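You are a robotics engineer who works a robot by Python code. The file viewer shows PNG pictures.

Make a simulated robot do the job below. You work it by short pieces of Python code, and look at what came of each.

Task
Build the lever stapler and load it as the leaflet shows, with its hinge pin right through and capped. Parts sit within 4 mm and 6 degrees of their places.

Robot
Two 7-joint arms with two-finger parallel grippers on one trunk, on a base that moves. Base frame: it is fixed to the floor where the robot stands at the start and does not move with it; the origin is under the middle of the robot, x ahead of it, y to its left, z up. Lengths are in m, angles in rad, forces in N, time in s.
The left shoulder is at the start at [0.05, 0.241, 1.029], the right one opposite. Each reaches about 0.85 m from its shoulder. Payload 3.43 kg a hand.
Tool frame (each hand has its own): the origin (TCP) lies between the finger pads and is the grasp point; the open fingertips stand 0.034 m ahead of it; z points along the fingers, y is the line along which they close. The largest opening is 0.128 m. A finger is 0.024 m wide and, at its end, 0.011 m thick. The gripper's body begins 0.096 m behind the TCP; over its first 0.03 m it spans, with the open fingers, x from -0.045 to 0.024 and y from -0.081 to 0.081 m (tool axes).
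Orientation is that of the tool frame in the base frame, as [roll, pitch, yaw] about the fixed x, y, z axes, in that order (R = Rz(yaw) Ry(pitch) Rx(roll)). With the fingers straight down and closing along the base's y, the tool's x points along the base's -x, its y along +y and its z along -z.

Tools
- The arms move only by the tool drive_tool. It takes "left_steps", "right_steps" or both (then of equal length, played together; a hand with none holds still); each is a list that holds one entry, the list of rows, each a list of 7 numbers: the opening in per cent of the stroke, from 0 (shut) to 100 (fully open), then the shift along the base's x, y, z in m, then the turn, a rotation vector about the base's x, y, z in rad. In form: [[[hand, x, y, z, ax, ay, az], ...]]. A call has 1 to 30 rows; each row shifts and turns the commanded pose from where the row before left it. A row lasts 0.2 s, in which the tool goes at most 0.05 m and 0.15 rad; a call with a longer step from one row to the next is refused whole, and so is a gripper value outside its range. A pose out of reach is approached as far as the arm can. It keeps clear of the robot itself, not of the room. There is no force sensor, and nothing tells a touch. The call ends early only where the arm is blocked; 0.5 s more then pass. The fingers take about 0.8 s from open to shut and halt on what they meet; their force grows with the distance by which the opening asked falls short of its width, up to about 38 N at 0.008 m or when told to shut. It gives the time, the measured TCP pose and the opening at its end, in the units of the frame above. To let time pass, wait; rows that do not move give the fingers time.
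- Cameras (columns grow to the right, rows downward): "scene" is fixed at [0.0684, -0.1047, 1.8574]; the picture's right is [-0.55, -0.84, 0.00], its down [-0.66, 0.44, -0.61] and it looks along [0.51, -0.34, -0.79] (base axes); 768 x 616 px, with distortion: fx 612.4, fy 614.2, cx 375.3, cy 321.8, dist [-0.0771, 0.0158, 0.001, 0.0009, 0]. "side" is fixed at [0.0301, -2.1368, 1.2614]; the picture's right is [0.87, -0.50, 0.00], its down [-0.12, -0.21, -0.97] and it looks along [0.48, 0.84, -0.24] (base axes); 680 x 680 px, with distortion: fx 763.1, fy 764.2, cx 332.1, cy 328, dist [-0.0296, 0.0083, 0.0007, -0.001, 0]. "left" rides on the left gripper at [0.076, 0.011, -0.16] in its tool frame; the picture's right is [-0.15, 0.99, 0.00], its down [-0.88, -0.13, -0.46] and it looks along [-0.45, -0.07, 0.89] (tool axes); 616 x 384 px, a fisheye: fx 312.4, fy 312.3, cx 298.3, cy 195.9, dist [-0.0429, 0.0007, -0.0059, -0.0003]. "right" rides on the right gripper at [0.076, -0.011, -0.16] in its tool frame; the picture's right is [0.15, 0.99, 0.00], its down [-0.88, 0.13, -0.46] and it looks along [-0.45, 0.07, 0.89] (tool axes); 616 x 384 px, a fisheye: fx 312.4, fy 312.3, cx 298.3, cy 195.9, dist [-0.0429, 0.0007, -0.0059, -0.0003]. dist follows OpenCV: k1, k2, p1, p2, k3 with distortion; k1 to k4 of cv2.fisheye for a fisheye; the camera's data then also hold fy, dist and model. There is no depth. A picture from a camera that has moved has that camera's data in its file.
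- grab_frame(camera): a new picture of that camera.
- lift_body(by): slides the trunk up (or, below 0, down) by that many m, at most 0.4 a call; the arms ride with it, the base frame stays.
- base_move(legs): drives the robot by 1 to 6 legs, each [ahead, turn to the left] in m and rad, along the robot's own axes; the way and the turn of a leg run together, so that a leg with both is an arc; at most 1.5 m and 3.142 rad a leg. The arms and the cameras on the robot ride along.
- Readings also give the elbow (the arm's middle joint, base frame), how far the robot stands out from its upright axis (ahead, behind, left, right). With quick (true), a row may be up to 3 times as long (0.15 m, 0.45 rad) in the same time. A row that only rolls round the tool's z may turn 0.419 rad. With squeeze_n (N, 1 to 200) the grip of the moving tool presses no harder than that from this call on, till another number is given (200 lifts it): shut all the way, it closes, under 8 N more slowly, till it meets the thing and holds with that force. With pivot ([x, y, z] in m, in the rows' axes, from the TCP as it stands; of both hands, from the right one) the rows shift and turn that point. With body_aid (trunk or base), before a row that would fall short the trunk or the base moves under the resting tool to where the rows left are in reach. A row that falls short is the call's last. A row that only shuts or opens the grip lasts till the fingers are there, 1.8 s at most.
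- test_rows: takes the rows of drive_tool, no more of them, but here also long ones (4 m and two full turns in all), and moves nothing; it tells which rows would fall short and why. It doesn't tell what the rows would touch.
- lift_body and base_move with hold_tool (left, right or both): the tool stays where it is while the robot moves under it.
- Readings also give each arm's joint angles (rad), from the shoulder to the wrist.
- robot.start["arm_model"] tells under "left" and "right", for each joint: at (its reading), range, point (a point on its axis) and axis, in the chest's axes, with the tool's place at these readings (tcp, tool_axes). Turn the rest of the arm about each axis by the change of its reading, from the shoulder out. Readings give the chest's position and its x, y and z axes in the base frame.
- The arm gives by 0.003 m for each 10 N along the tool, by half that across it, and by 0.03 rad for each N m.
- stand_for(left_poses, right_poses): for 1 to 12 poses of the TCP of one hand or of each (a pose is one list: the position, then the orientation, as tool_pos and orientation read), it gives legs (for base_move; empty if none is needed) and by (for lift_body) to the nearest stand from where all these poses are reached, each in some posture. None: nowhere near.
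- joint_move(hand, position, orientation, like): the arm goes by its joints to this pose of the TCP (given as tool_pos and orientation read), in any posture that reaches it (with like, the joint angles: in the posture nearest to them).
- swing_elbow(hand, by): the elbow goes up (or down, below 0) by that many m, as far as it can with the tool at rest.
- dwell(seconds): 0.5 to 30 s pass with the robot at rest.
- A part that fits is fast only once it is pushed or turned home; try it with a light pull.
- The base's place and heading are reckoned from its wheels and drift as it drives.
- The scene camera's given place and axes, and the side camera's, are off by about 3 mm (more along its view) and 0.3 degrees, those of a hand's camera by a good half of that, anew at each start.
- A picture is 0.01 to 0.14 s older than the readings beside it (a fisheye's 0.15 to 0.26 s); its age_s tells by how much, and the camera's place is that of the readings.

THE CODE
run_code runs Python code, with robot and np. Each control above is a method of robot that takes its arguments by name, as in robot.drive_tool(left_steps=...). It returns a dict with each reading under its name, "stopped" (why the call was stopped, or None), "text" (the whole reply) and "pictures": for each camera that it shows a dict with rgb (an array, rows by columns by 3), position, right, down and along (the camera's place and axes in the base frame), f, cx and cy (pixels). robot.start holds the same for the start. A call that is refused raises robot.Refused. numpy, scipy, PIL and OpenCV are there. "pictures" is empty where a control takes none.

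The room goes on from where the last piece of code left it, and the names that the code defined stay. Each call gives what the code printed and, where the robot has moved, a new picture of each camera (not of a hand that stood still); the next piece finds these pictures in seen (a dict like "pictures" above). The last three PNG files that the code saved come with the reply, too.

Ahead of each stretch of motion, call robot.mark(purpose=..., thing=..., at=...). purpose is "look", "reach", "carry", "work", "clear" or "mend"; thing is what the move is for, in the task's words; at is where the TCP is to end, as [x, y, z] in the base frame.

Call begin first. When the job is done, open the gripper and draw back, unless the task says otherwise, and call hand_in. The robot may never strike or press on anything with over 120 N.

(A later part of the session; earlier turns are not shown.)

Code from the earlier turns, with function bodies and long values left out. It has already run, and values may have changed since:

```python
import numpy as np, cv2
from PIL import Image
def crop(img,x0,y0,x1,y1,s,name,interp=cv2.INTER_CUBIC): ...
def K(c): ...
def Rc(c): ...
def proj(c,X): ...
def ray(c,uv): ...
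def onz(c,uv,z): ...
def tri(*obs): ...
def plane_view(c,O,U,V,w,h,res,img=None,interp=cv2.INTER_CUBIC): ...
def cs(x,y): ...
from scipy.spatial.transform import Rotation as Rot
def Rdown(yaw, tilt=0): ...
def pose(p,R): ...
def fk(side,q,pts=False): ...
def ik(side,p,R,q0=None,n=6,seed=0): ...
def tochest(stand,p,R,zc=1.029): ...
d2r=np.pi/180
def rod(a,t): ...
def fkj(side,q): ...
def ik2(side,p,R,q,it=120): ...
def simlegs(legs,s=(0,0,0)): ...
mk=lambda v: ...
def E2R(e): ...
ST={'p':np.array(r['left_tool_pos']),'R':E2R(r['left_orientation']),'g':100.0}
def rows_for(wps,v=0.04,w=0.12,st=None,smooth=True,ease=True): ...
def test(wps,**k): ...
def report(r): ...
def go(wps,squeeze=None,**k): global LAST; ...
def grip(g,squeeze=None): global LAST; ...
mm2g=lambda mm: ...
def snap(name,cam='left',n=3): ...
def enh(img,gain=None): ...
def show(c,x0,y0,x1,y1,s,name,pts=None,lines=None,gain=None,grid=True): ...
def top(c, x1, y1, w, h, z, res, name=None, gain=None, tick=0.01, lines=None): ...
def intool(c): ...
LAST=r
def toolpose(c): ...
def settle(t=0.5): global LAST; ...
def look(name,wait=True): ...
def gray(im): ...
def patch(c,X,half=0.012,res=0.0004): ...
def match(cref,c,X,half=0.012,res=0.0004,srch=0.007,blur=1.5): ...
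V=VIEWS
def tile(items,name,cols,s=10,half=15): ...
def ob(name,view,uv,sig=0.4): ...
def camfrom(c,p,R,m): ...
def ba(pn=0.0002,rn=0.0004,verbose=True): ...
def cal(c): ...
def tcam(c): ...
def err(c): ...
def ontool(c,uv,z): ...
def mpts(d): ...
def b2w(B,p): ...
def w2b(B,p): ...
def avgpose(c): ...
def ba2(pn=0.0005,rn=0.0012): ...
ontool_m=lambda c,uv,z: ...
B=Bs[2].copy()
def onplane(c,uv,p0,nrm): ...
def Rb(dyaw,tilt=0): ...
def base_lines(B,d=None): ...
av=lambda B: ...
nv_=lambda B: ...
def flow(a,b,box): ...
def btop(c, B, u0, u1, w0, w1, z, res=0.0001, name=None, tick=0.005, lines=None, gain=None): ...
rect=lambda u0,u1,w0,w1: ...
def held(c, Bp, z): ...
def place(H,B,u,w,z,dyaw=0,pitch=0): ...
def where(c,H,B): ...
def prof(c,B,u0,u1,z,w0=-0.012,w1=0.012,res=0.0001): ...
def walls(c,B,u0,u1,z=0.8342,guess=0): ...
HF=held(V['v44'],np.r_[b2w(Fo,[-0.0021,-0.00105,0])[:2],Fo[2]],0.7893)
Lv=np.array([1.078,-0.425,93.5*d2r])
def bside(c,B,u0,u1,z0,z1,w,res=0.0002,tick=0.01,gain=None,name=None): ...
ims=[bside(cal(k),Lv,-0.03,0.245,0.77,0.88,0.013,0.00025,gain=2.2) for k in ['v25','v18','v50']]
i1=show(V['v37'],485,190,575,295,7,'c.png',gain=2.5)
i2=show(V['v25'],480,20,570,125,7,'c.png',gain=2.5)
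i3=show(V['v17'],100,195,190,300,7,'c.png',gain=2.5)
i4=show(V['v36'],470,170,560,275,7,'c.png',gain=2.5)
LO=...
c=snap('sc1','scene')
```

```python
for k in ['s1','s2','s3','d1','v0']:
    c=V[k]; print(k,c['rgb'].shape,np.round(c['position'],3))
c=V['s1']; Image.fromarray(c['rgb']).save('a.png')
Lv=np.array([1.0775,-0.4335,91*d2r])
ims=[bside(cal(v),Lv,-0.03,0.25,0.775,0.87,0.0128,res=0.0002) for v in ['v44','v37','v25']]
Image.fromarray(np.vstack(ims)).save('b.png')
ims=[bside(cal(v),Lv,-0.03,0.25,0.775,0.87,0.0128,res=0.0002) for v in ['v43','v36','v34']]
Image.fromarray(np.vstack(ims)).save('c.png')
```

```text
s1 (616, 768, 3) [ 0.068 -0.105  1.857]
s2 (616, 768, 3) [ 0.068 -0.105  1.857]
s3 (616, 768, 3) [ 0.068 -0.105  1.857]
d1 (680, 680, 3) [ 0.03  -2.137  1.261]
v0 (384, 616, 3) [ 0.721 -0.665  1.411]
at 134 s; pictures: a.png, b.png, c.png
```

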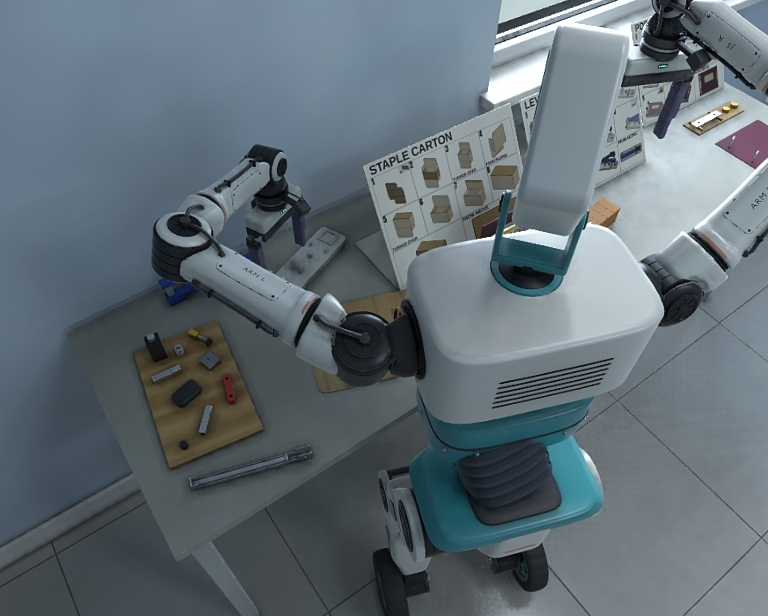

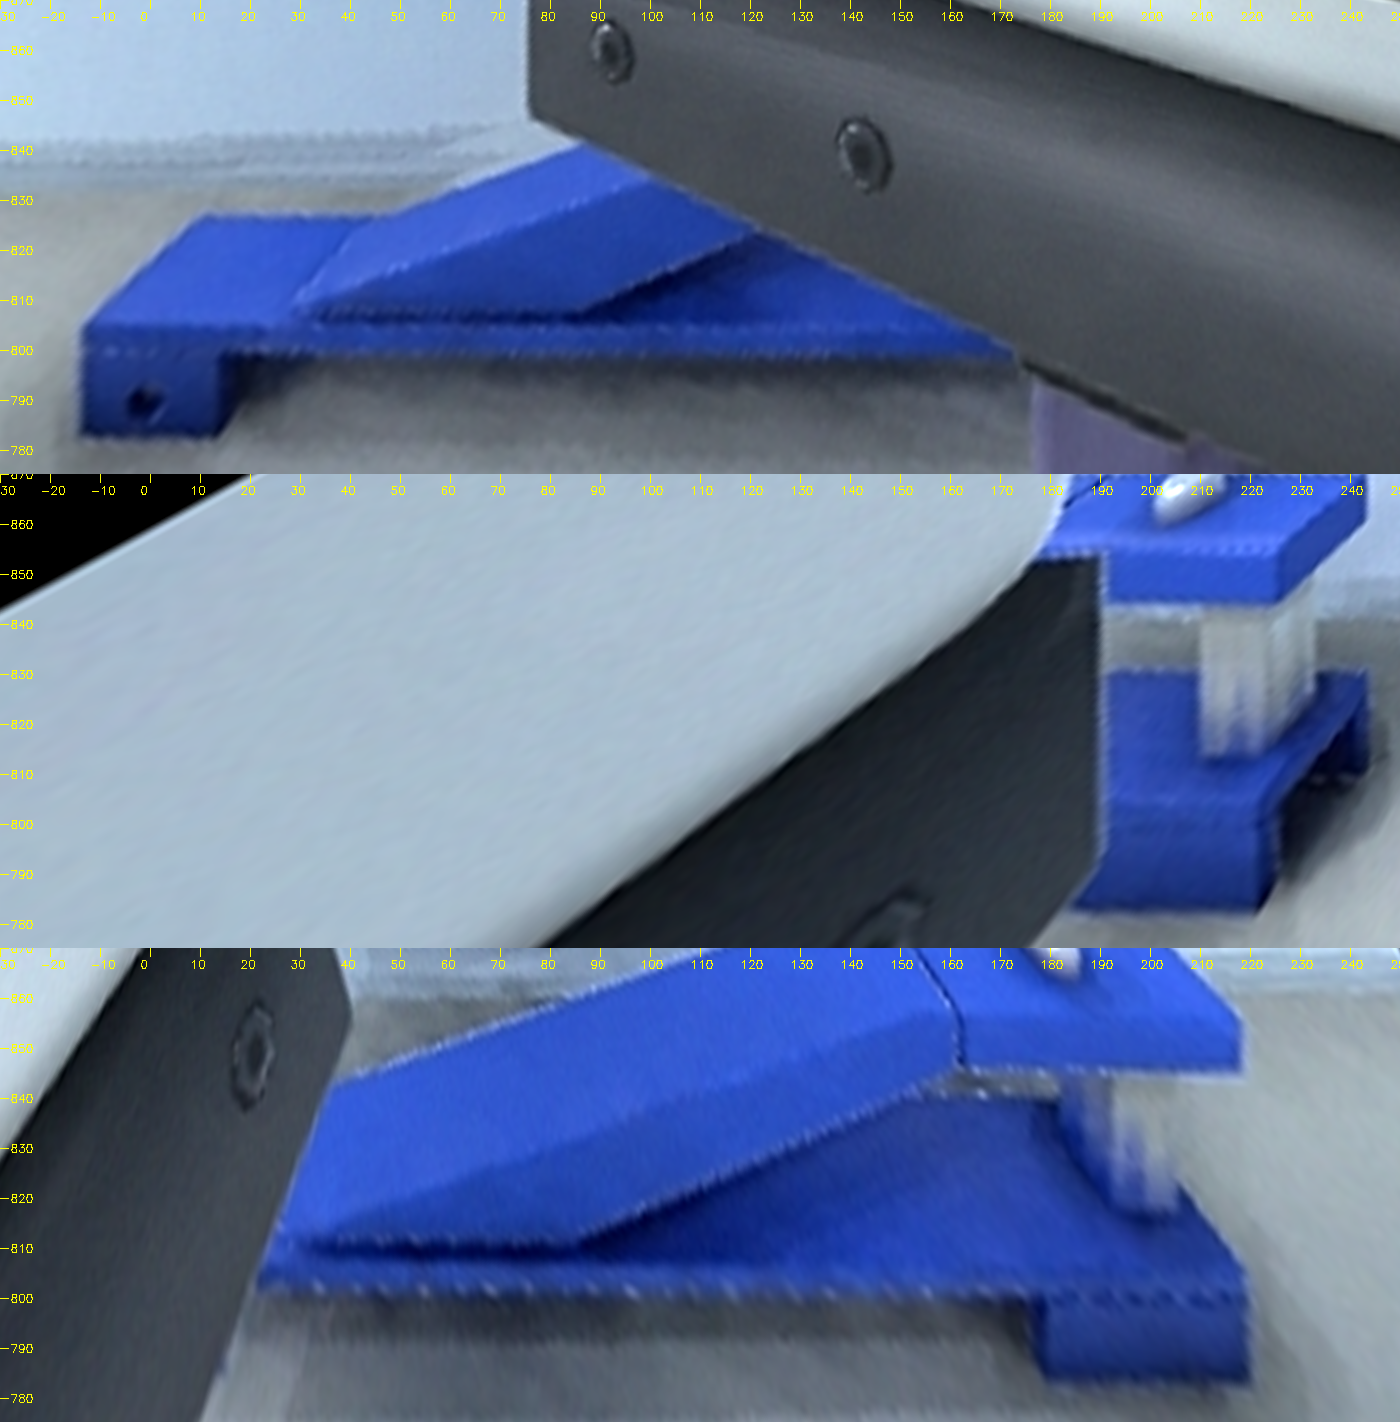

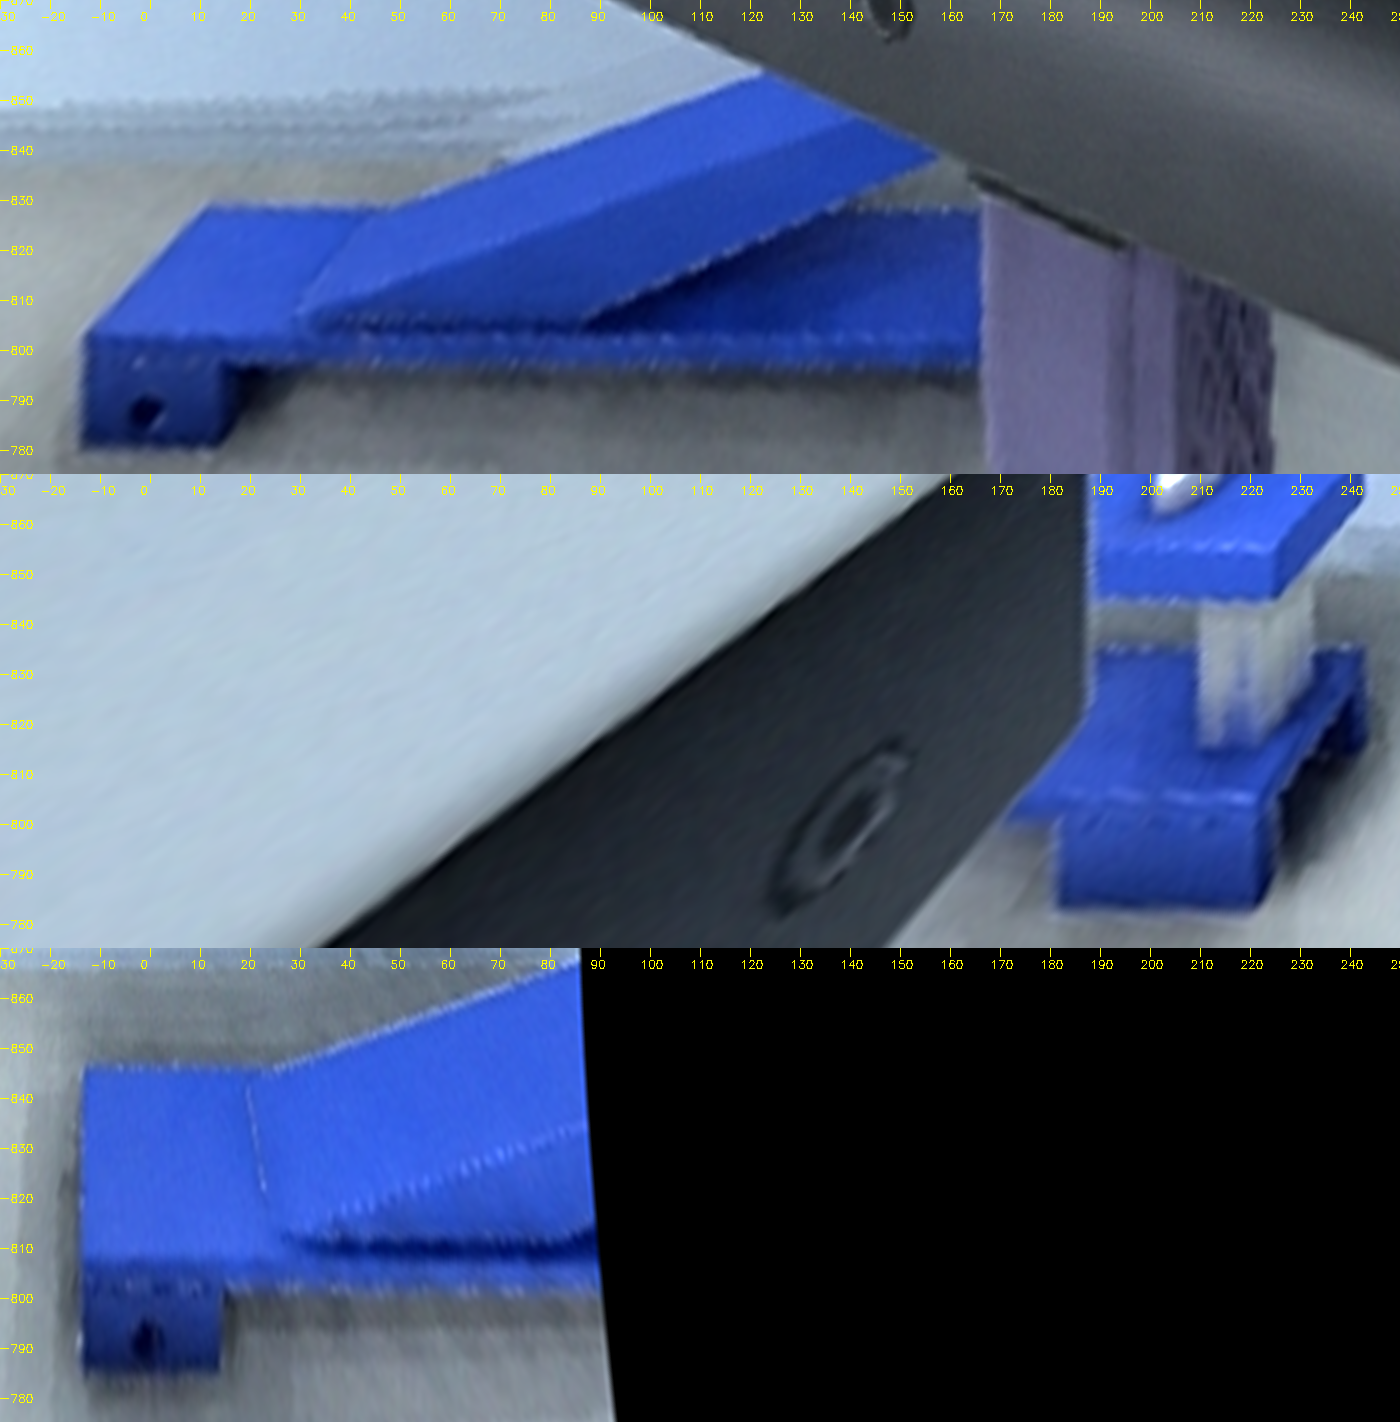

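```python
c=V['sc1']
show(c,0,300,260,616,4,'a.png')
show(c,380,0,680,200,4,'b.png')
top(cal('v3'),1.22,-0.2,0.4,0.2,0.781,0.0004,'c.png',tick=0.02)
for n in ['wall','WALL','xw']:
    if n in globals(): print(n,globals()[n])
```

```text
at 134 s; pictures: a.png, b.png, c.png
```

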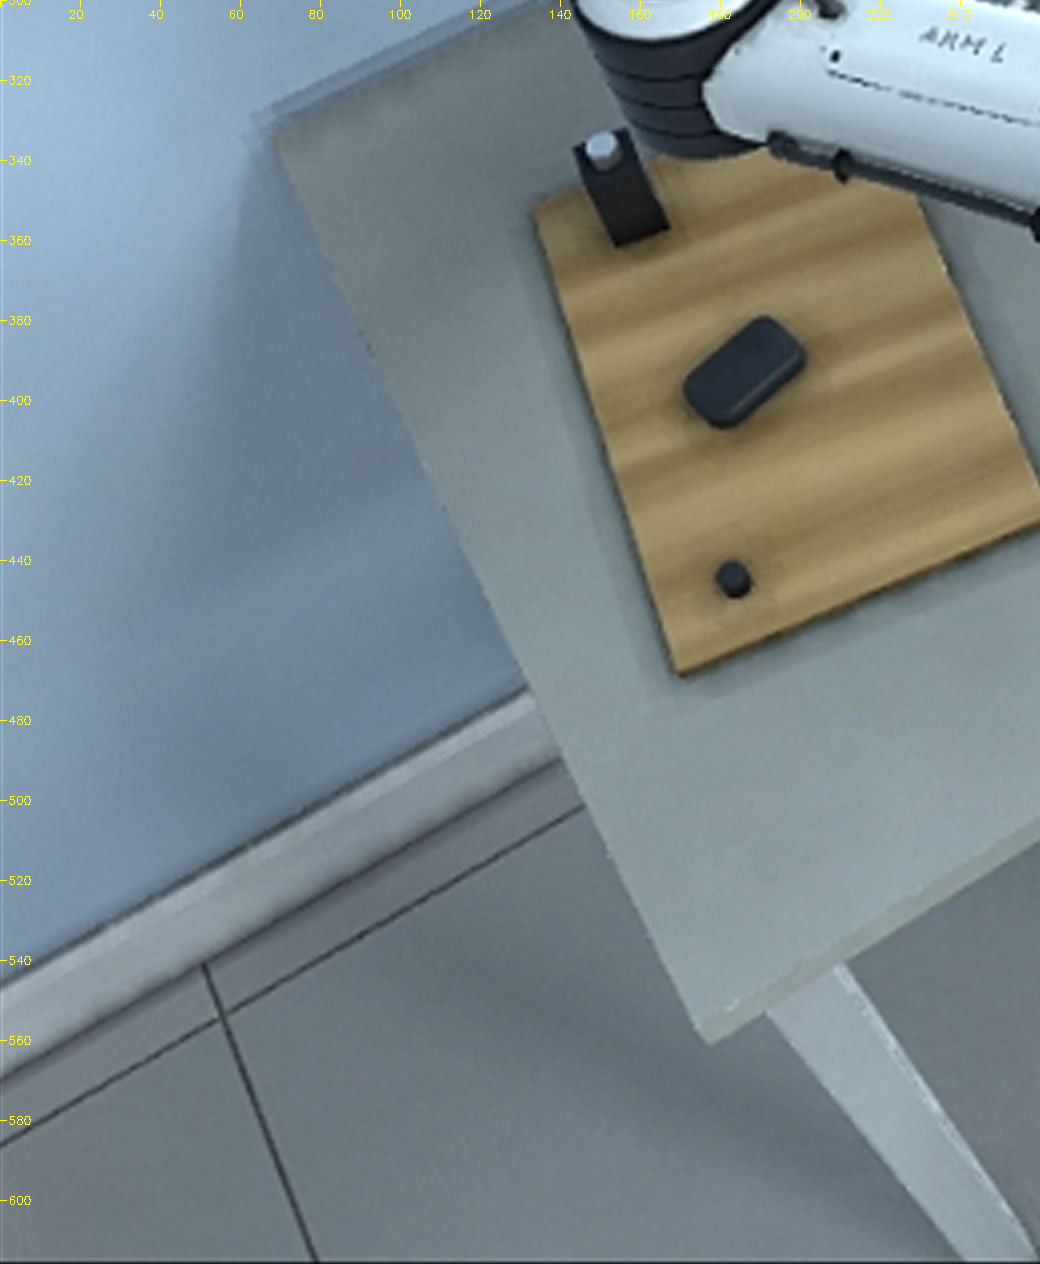

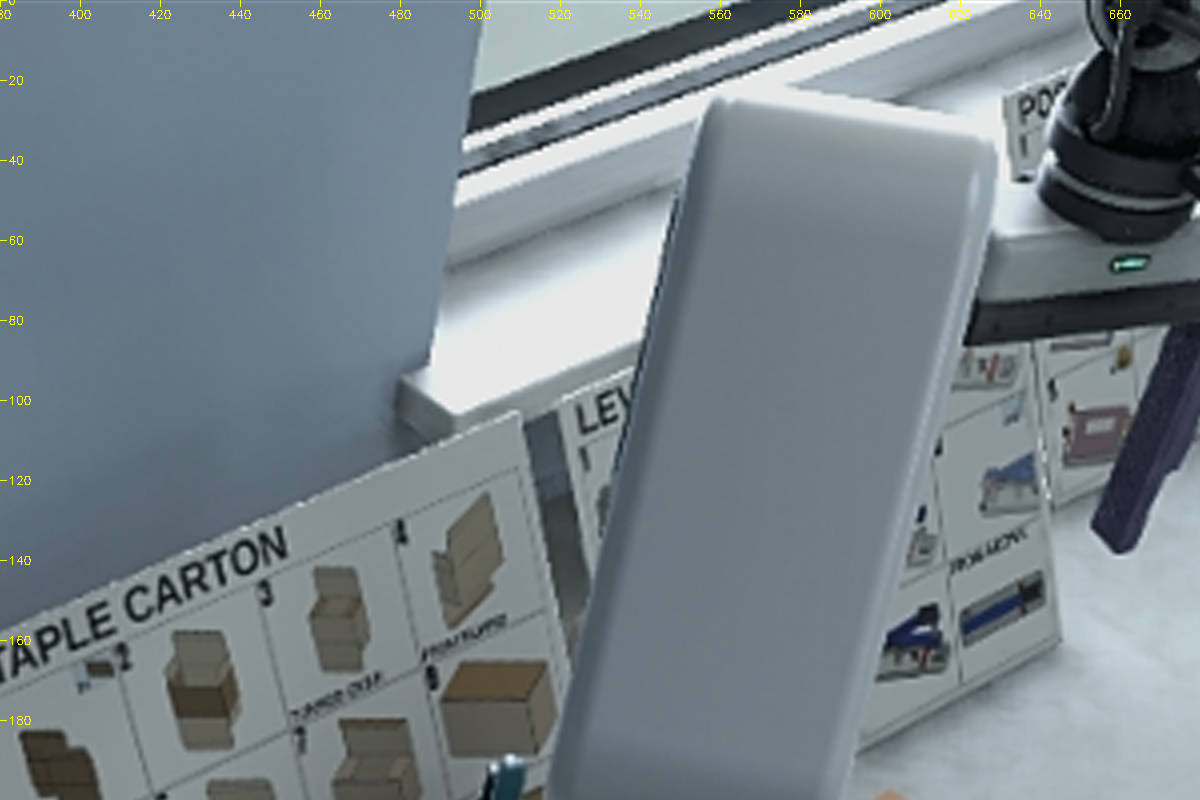

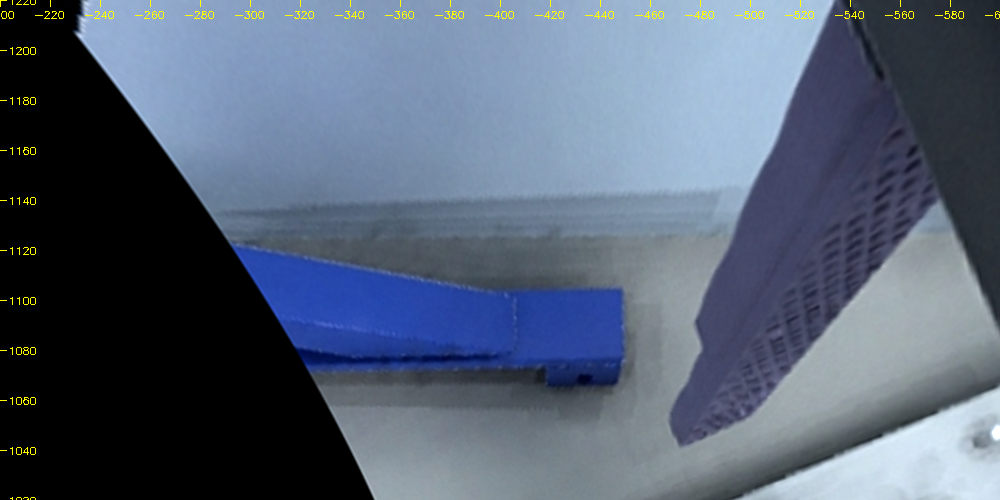

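```python
c=V['sc1']
print('skirt bottom',onz(c,[(0,569.5),(51,540.5),(139,490)],0))
for z in [0.06,0.07,0.08,0.09,0.10]:
    print(z,'front top',onz(c,[(0,553),(133,478)],z)[:,0],'back top',onz(c,[(0,546),(131,471.5)],z)[:,0])
print('table corners',onz(c,[(68,334),(176,556)],0.78))
print('pin',onz(c,[(150.5,336.5)],0.863),'cap',onz(c,(183.5,444),0.80),'pad',onz(c,(186,392),0.803))
d=V['d1']; Image.fromarray(d['rgb']).resize((1360,1360),Image.LANCZOS).save('a.png')
```

```text
skirt bottom [[1.1032 0.57   0.    ]
 [1.1069 0.4087 0.    ]
 [1.115  0.1149 0.    ]]
0.06 front top [1.1187 1.1294] back top [1.1399 1.1538]
0.07 front top [1.1128 1.1235] back top [1.1339 1.1478]
0.08 front top [1.107  1.1176] back top [1.128  1.1418]
0.09 front top [1.1012 1.1117] back top [1.122  1.1357]
0.1 front top [1.0953 1.1058] back top [1.1161 1.1297]
table corners [[1.1117 0.0308 0.78  ]
 [0.5247 0.0112 0.78  ]]
pin [ 0.9295 -0.1231  0.863 ] cap [ 0.7059 -0.0857  0.8   ] pad [ 0.8089 -0.1351  0.803 ]
at 134 s; pictures: a.png
```

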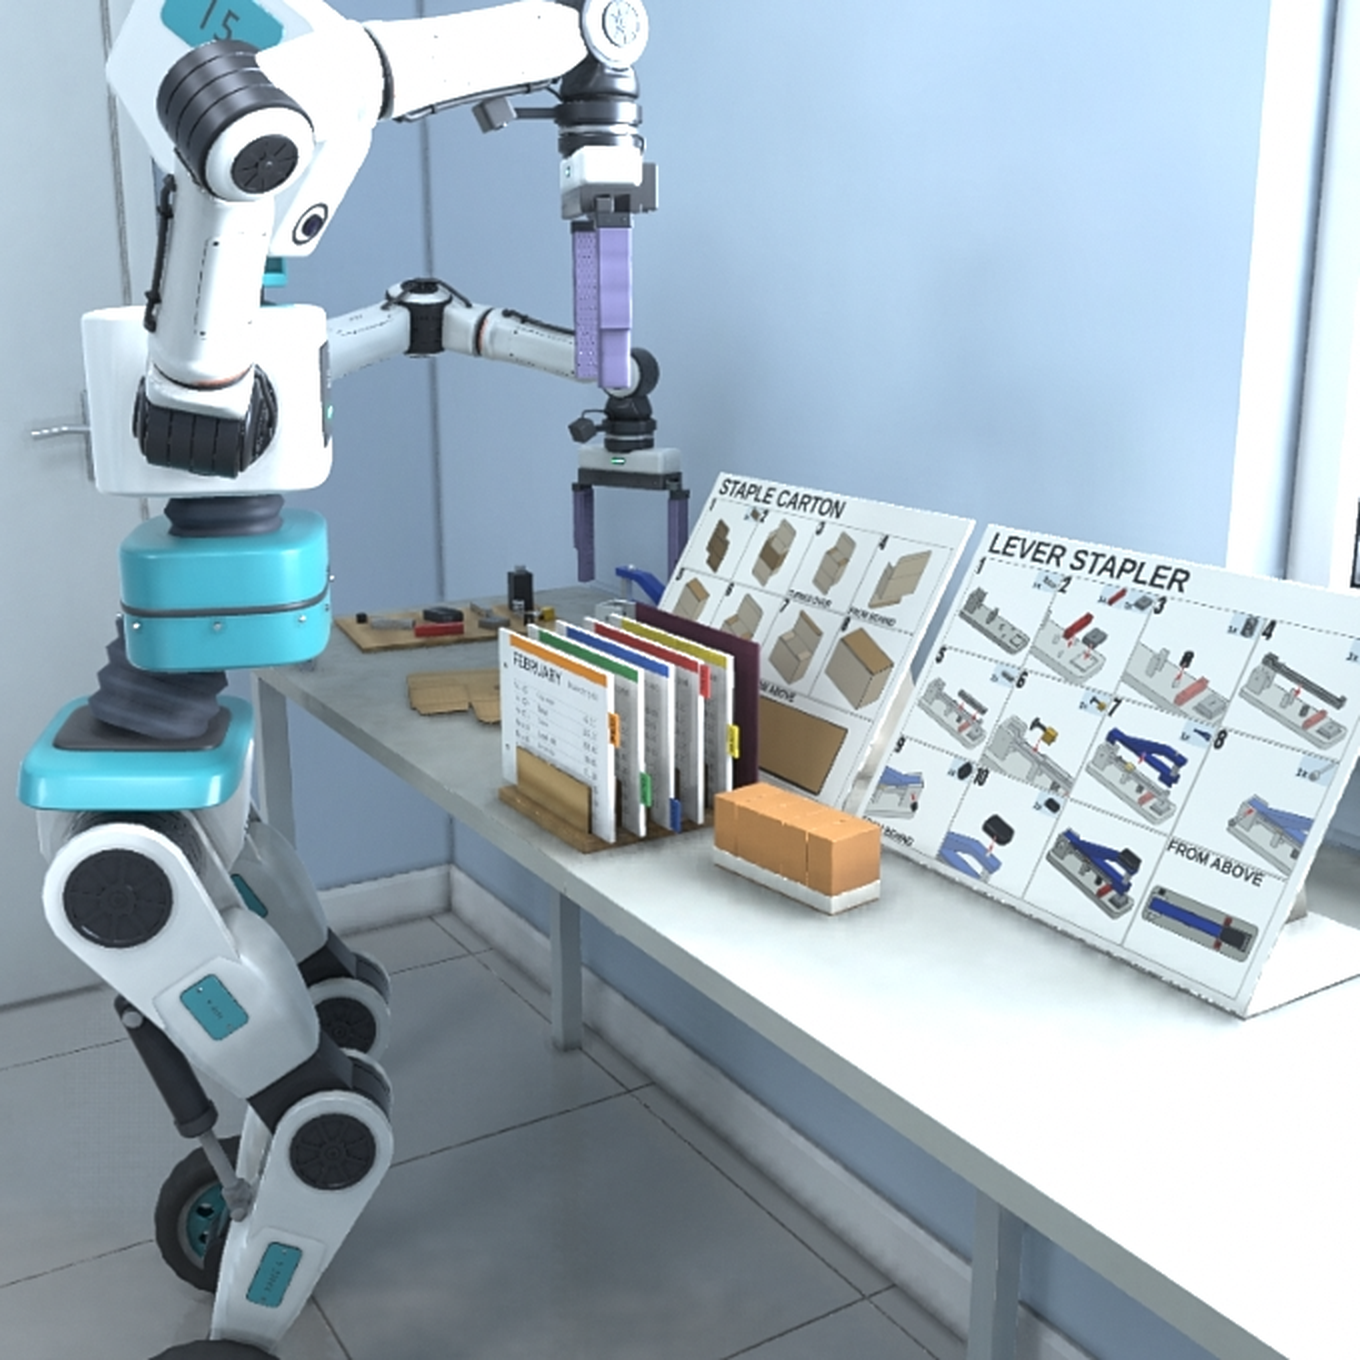

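```python
tc=tcam('v44')
print('body ends',onplane(tc,[(68,322),(93,283),(502,237),(535,277)],[0.024,0,0],np.array([1.,0,0])))
def Rlev(Lv,roll): return Rot.from_rotvec(av(Lv)*(-roll*d2r)).as_matrix()@Rdown(Lv[2],0)
Rg=Rlev(Lv,7); print(Rg)
pg=b2w(Lv,[0.09,0.0033,0.809])-0.034*Rg[:,2]; print(pg)
ph=pg-0.05*Rg[:,2]
p1=ST['p']+[0,0,0.045]
wps=[(p1,None,None),([0.985,-0.39,0.925],Rdown(15*d2r,0),mm2g(40)),([1.035,-0.35,0.92],Rg,mm2g(44)),(ph,Rg,None)]
test(wps+[(pg,Rg,None)],w=0.14)
print(LAST['text'])
```

```text
body ends [[ 0.024  -0.0622 -0.1171]
 [ 0.024  -0.0618 -0.0989]
 [ 0.024   0.0627 -0.0988]
 [ 0.024   0.0631 -0.1169]]
[[ 0.0175 -0.9924  0.1219]
 [-0.9998 -0.0173  0.0021]
 [-0.     -0.1219 -0.9925]]
[ 1.0685 -0.3436  0.8427]
24 every row is in reach
t: 134.1
left_tool_pos: [0.9253, -0.4267, 0.8702]
left_orientation: [-3.14, -0.003, 2.06]
left_opening: 0.0257
left_joint angles: [1.393, 1.058, -1.47, 1.693, 1.478, -1.529, -0.086]
left_elbow: [0.7455, -0.1869, 1.1229]
right_tool_pos: [0.5976, -1.0302, 1.2138]
right_orientation: [3.141, 0.0, 2.782]
right_opening: 0.128
right_joint angles: [-0.208, 2.344, 0.63, 1.597, -0.784, 1.801, -2.684]
right_elbow: [0.3066, -1.0452, 1.3671]
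trunk travel left (down, up): [-0.321, 0.08]
robot x, y, heading: [0.364, -0.5797, -0.359]
stands out: [0.531, 0.28, 0.565, 0.528]
chest position: [0.3642, -0.5789, 1.149]
chest axes: [[0.9351, -0.3544, 0.0], [0.3544, 0.9351, 0.0], [0.0, 0.0, 1.0]]
at 134 s; pictures: scene, side
```

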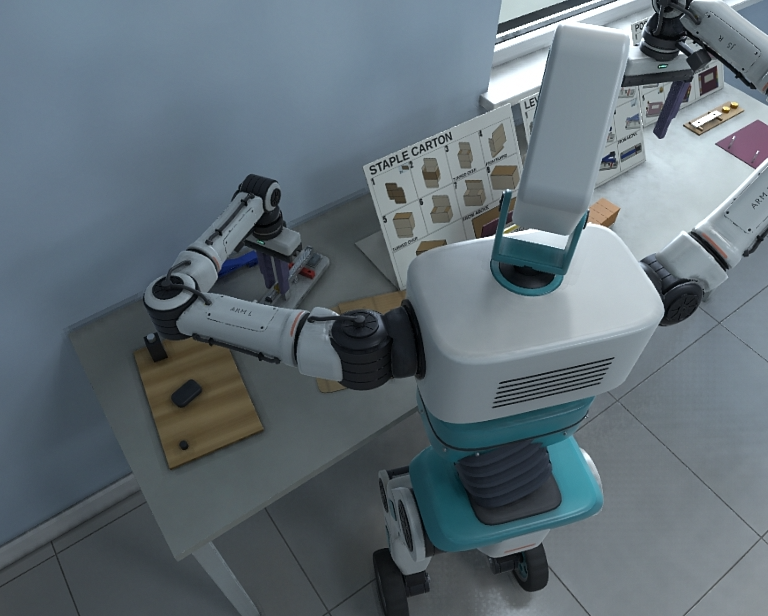

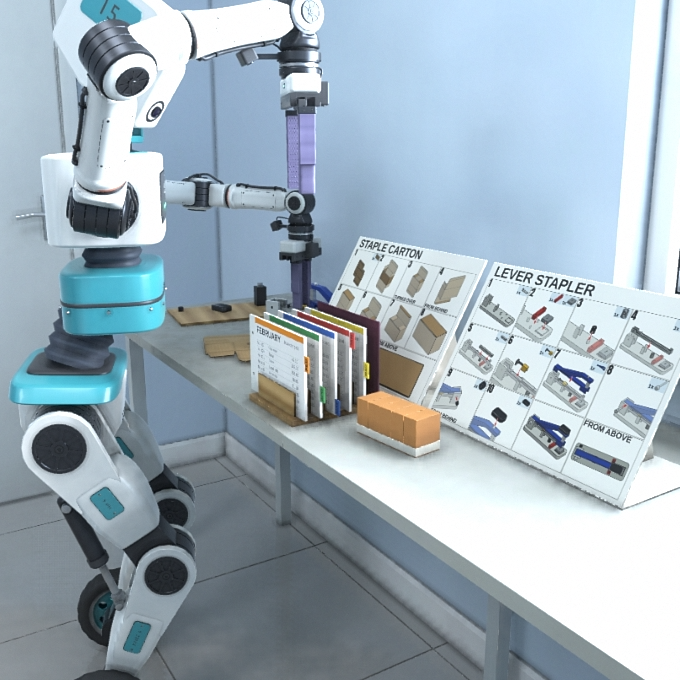

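```python
c=V['sc1']; d=V['d1']
def vplane(c,uvs):
    r=ray(c,uvs); a=np.arctan2(r[:,1],r[:,0]); print(np.round(a/d2r,2)); a=a.mean(); return c['position'][:2],np.array([np.cos(a),np.sin(a)])
p,a=vplane(c,[(500.3,0),(487.3,91)]); q,b=vplane(d,[(635.5,0),(614,280)])
t=np.linalg.solve(np.c_[a,-b],q-p); W=p+a*t[0]; print('reveal corner',W)
print('table far edge scene',onz(c,[(68,334),(100,318),(140,301),(320,215),(345,204),(540,123)],0.78))
show(c,280,150,400,260,8,'a.png')
```

```text
[-44.73 -44.81]
[39.65 39.53]
reveal corner [ 1.1682 -1.1957]
table far edge scene [[ 1.1117  0.0308  0.78  ]
 [ 1.1157 -0.0452  0.78  ]
 [ 1.1124 -0.1403  0.78  ]
 [ 1.1306 -0.6327  0.78  ]
 [ 1.131  -0.7085  0.78  ]
 [ 1.1212 -1.3914  0.78  ]]
at 134 s; pictures: a.png
```

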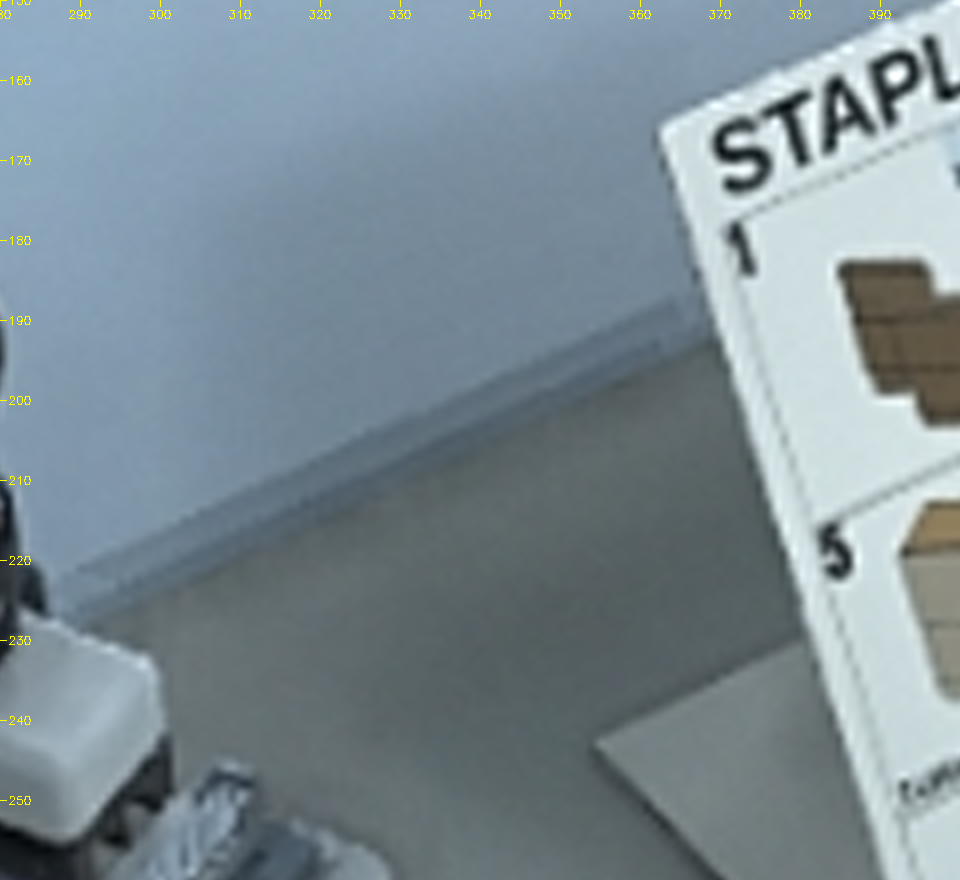

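```python
Rg=Rlev(Lv,3)
pg=b2w(Lv,[0.09,0.0015,0.8085])-0.034*Rg[:,2]; print(pg)
ph=pg-0.036*Rg[:,2]
p1=ST['p']+[0,0,0.042]
robot.mark(purpose='clear',thing='follower',at=list(map(float,p1)))
go([(p1,None,None)],v=0.025)
robot.mark(purpose='reach',thing='lever',at=list(map(float,pg)))
wps=[([0.985,-0.39,0.925],Rdown(15*d2r,0),mm2g(40)),([1.05,-0.346,0.915],Rg,mm2g(44)),(ph,Rg,None)]
go(wps,w=0.14,v=0.03)
c=look('v51'); show(c,0,0,616,384,2,'a.png')
btop(cal('v51'),Lv,-0.03,0.21,-0.04,0.04,0.805,res=0.0002,name='b.png',tick=0.01)
```

```text
[ 1.0727 -0.3436  0.8425]
t 135.2 stop None p [ 0.9257 -0.4264  0.9126] err mm [-0.2  2.5  1.3] rot deg [-0.03  0.17 -0.06] open 0.0257 q [1.457, 1.061, -1.422, 1.698, 1.524, -1.628, -0.086] el [0.7463, -0.1865, 1.1314]
t 140.1 stop None p [ 1.0698 -0.3427  0.8798] err mm [-1.   0.9  1.4] rot deg [-0.12  0.21 -0.32] open 0.0436 q [1.4, 0.864, -1.367, 0.934, 1.419, -1.518, 2.004] el [0.7771, -0.2385, 1.1204]
v51 cam-tool [ 1.0686 -0.3427  0.8813] err mm [-2.2  1.   2.9] rot [-0.21  0.18 -0.3 ] open 0.0436
at 141 s; pictures: scene, left, side, a.png, b.png
```

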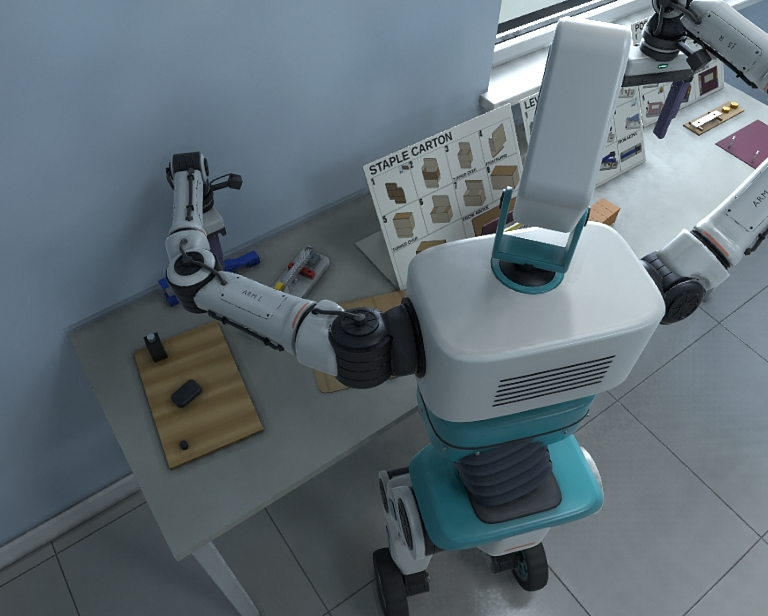

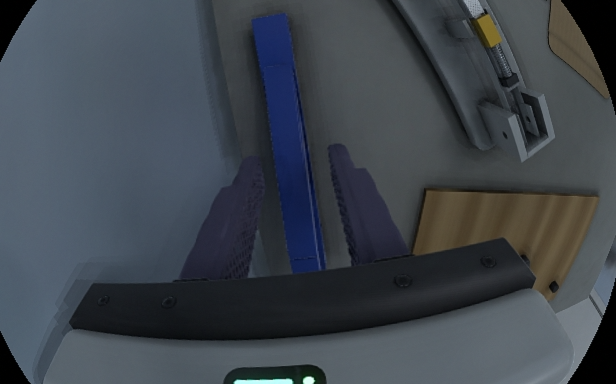

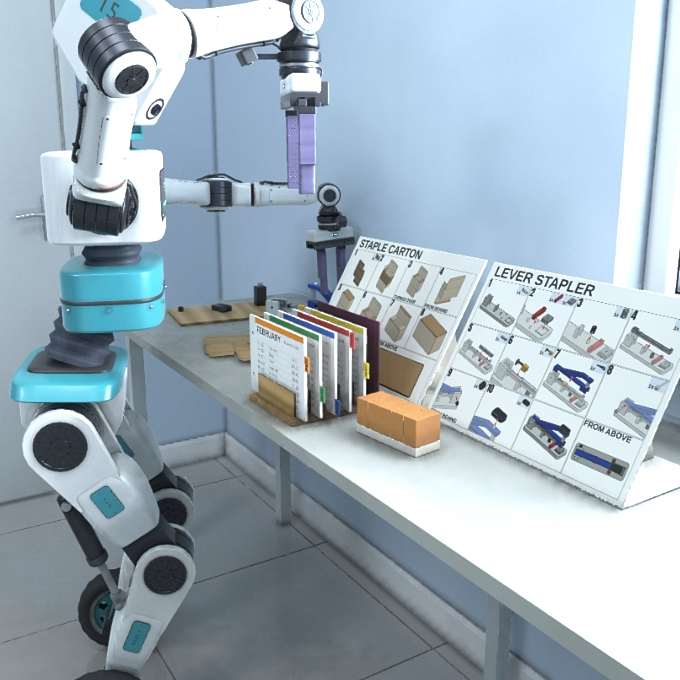

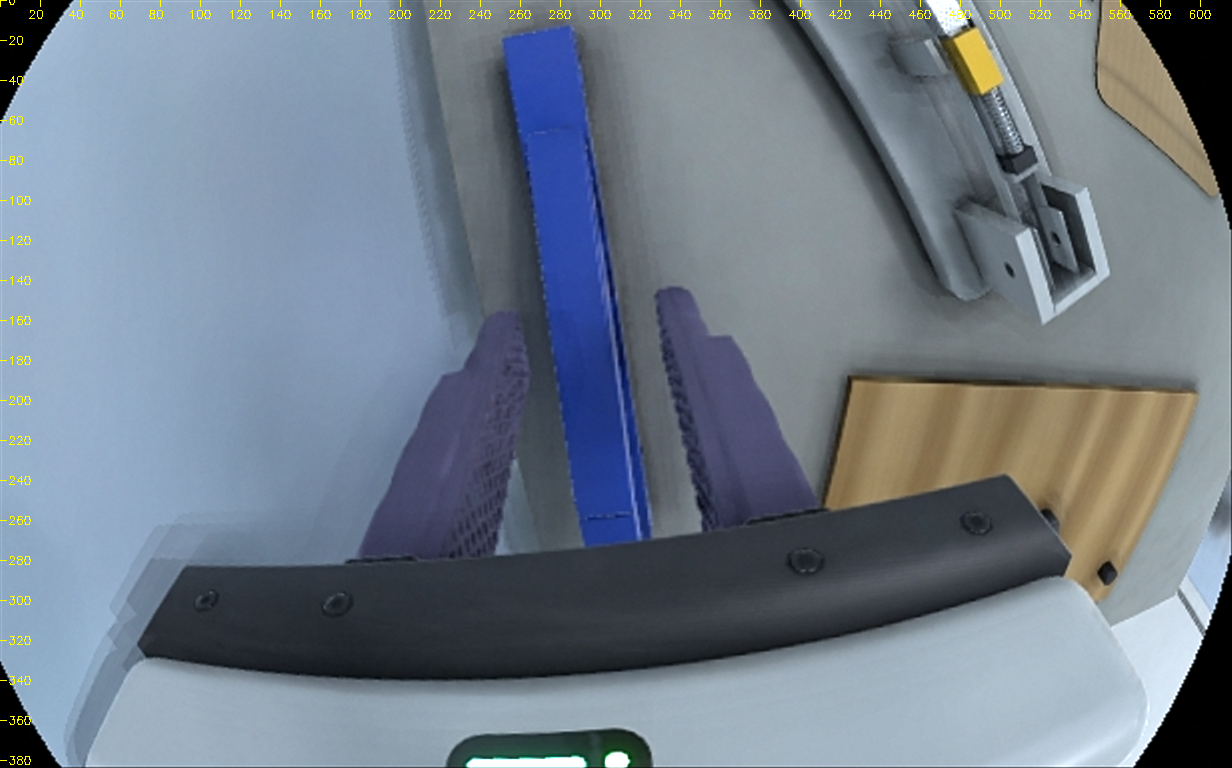

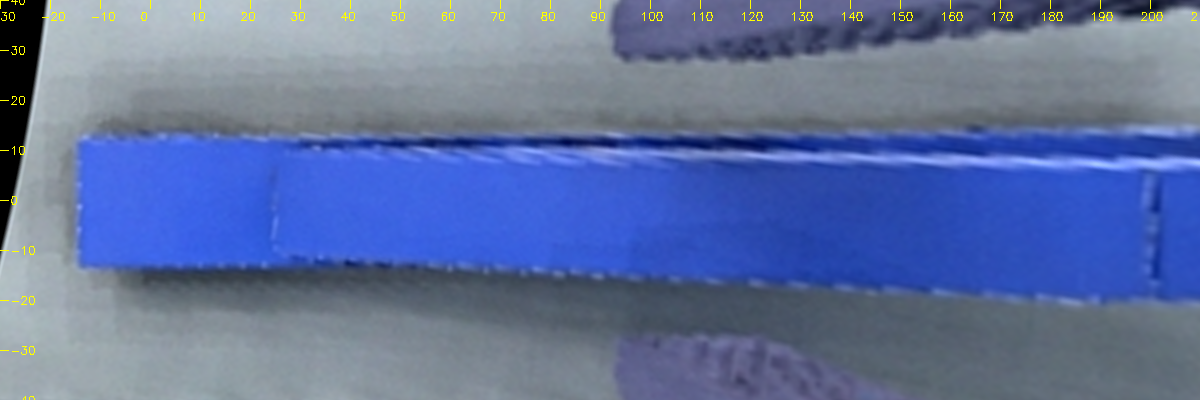

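```python
Lv=np.array([1.0775,-0.4335,91.4*d2r])
Rg=Rot.from_rotvec(np.array([0.16,-0.2,0.3])*d2r).as_matrix()@Rlev(Lv,3)
pg=b2w(Lv,[0.09,0.0015,0.8085])-0.034*Rlev(Lv,3)[:,2]-np.array([-0.0016,0.001,0.0018])
go([(pg,Rg,mm2g(36))],v=0.015)
c=look('v52')
grip(0)
c=look('v53'); show(c,150,0,450,300,4,'a.png')
ims=[btop(cal(v),Lv,-0.03,0.21,-0.03,0.03,0.805,res=0.0002,tick=0.01) for v in ['v52','v53']]
Image.fromarray(np.vstack(ims)).save('b.png')
```

```text
t 142.2 stop None p [ 1.0717 -0.3429  0.8423] err mm [-1.9  1.7  1.6] rot deg [ 0.18  0.25 -0.28] open 0.0406 q [1.333, 0.831, -1.365, 0.881, 1.403, -1.447, 2.0] el [0.7768, -0.2458, 1.1065]
v52 cam-tool [ 1.0727 -0.3434  0.844 ] err mm [-1.   1.2  3.4] rot [ 0.16  0.29 -0.25] open 0.0358
t 143.5 stop None p [ 1.0718 -0.3431  0.8427] err mm [-1.8  1.5  2. ] rot deg [ 0.18  0.2  -0.22] open 0.0212 q [1.332, 0.833, -1.365, 0.883, 1.401, -1.445, 2.002] el [0.7768, -0.2458, 1.1065]
v53 cam-tool [ 1.0728 -0.3437  0.8444] err mm [-0.8  0.9  3.7] rot [ 0.17  0.2  -0.26] open 0.0212
at 144 s; pictures: scene, left, side, a.png, b.png
```

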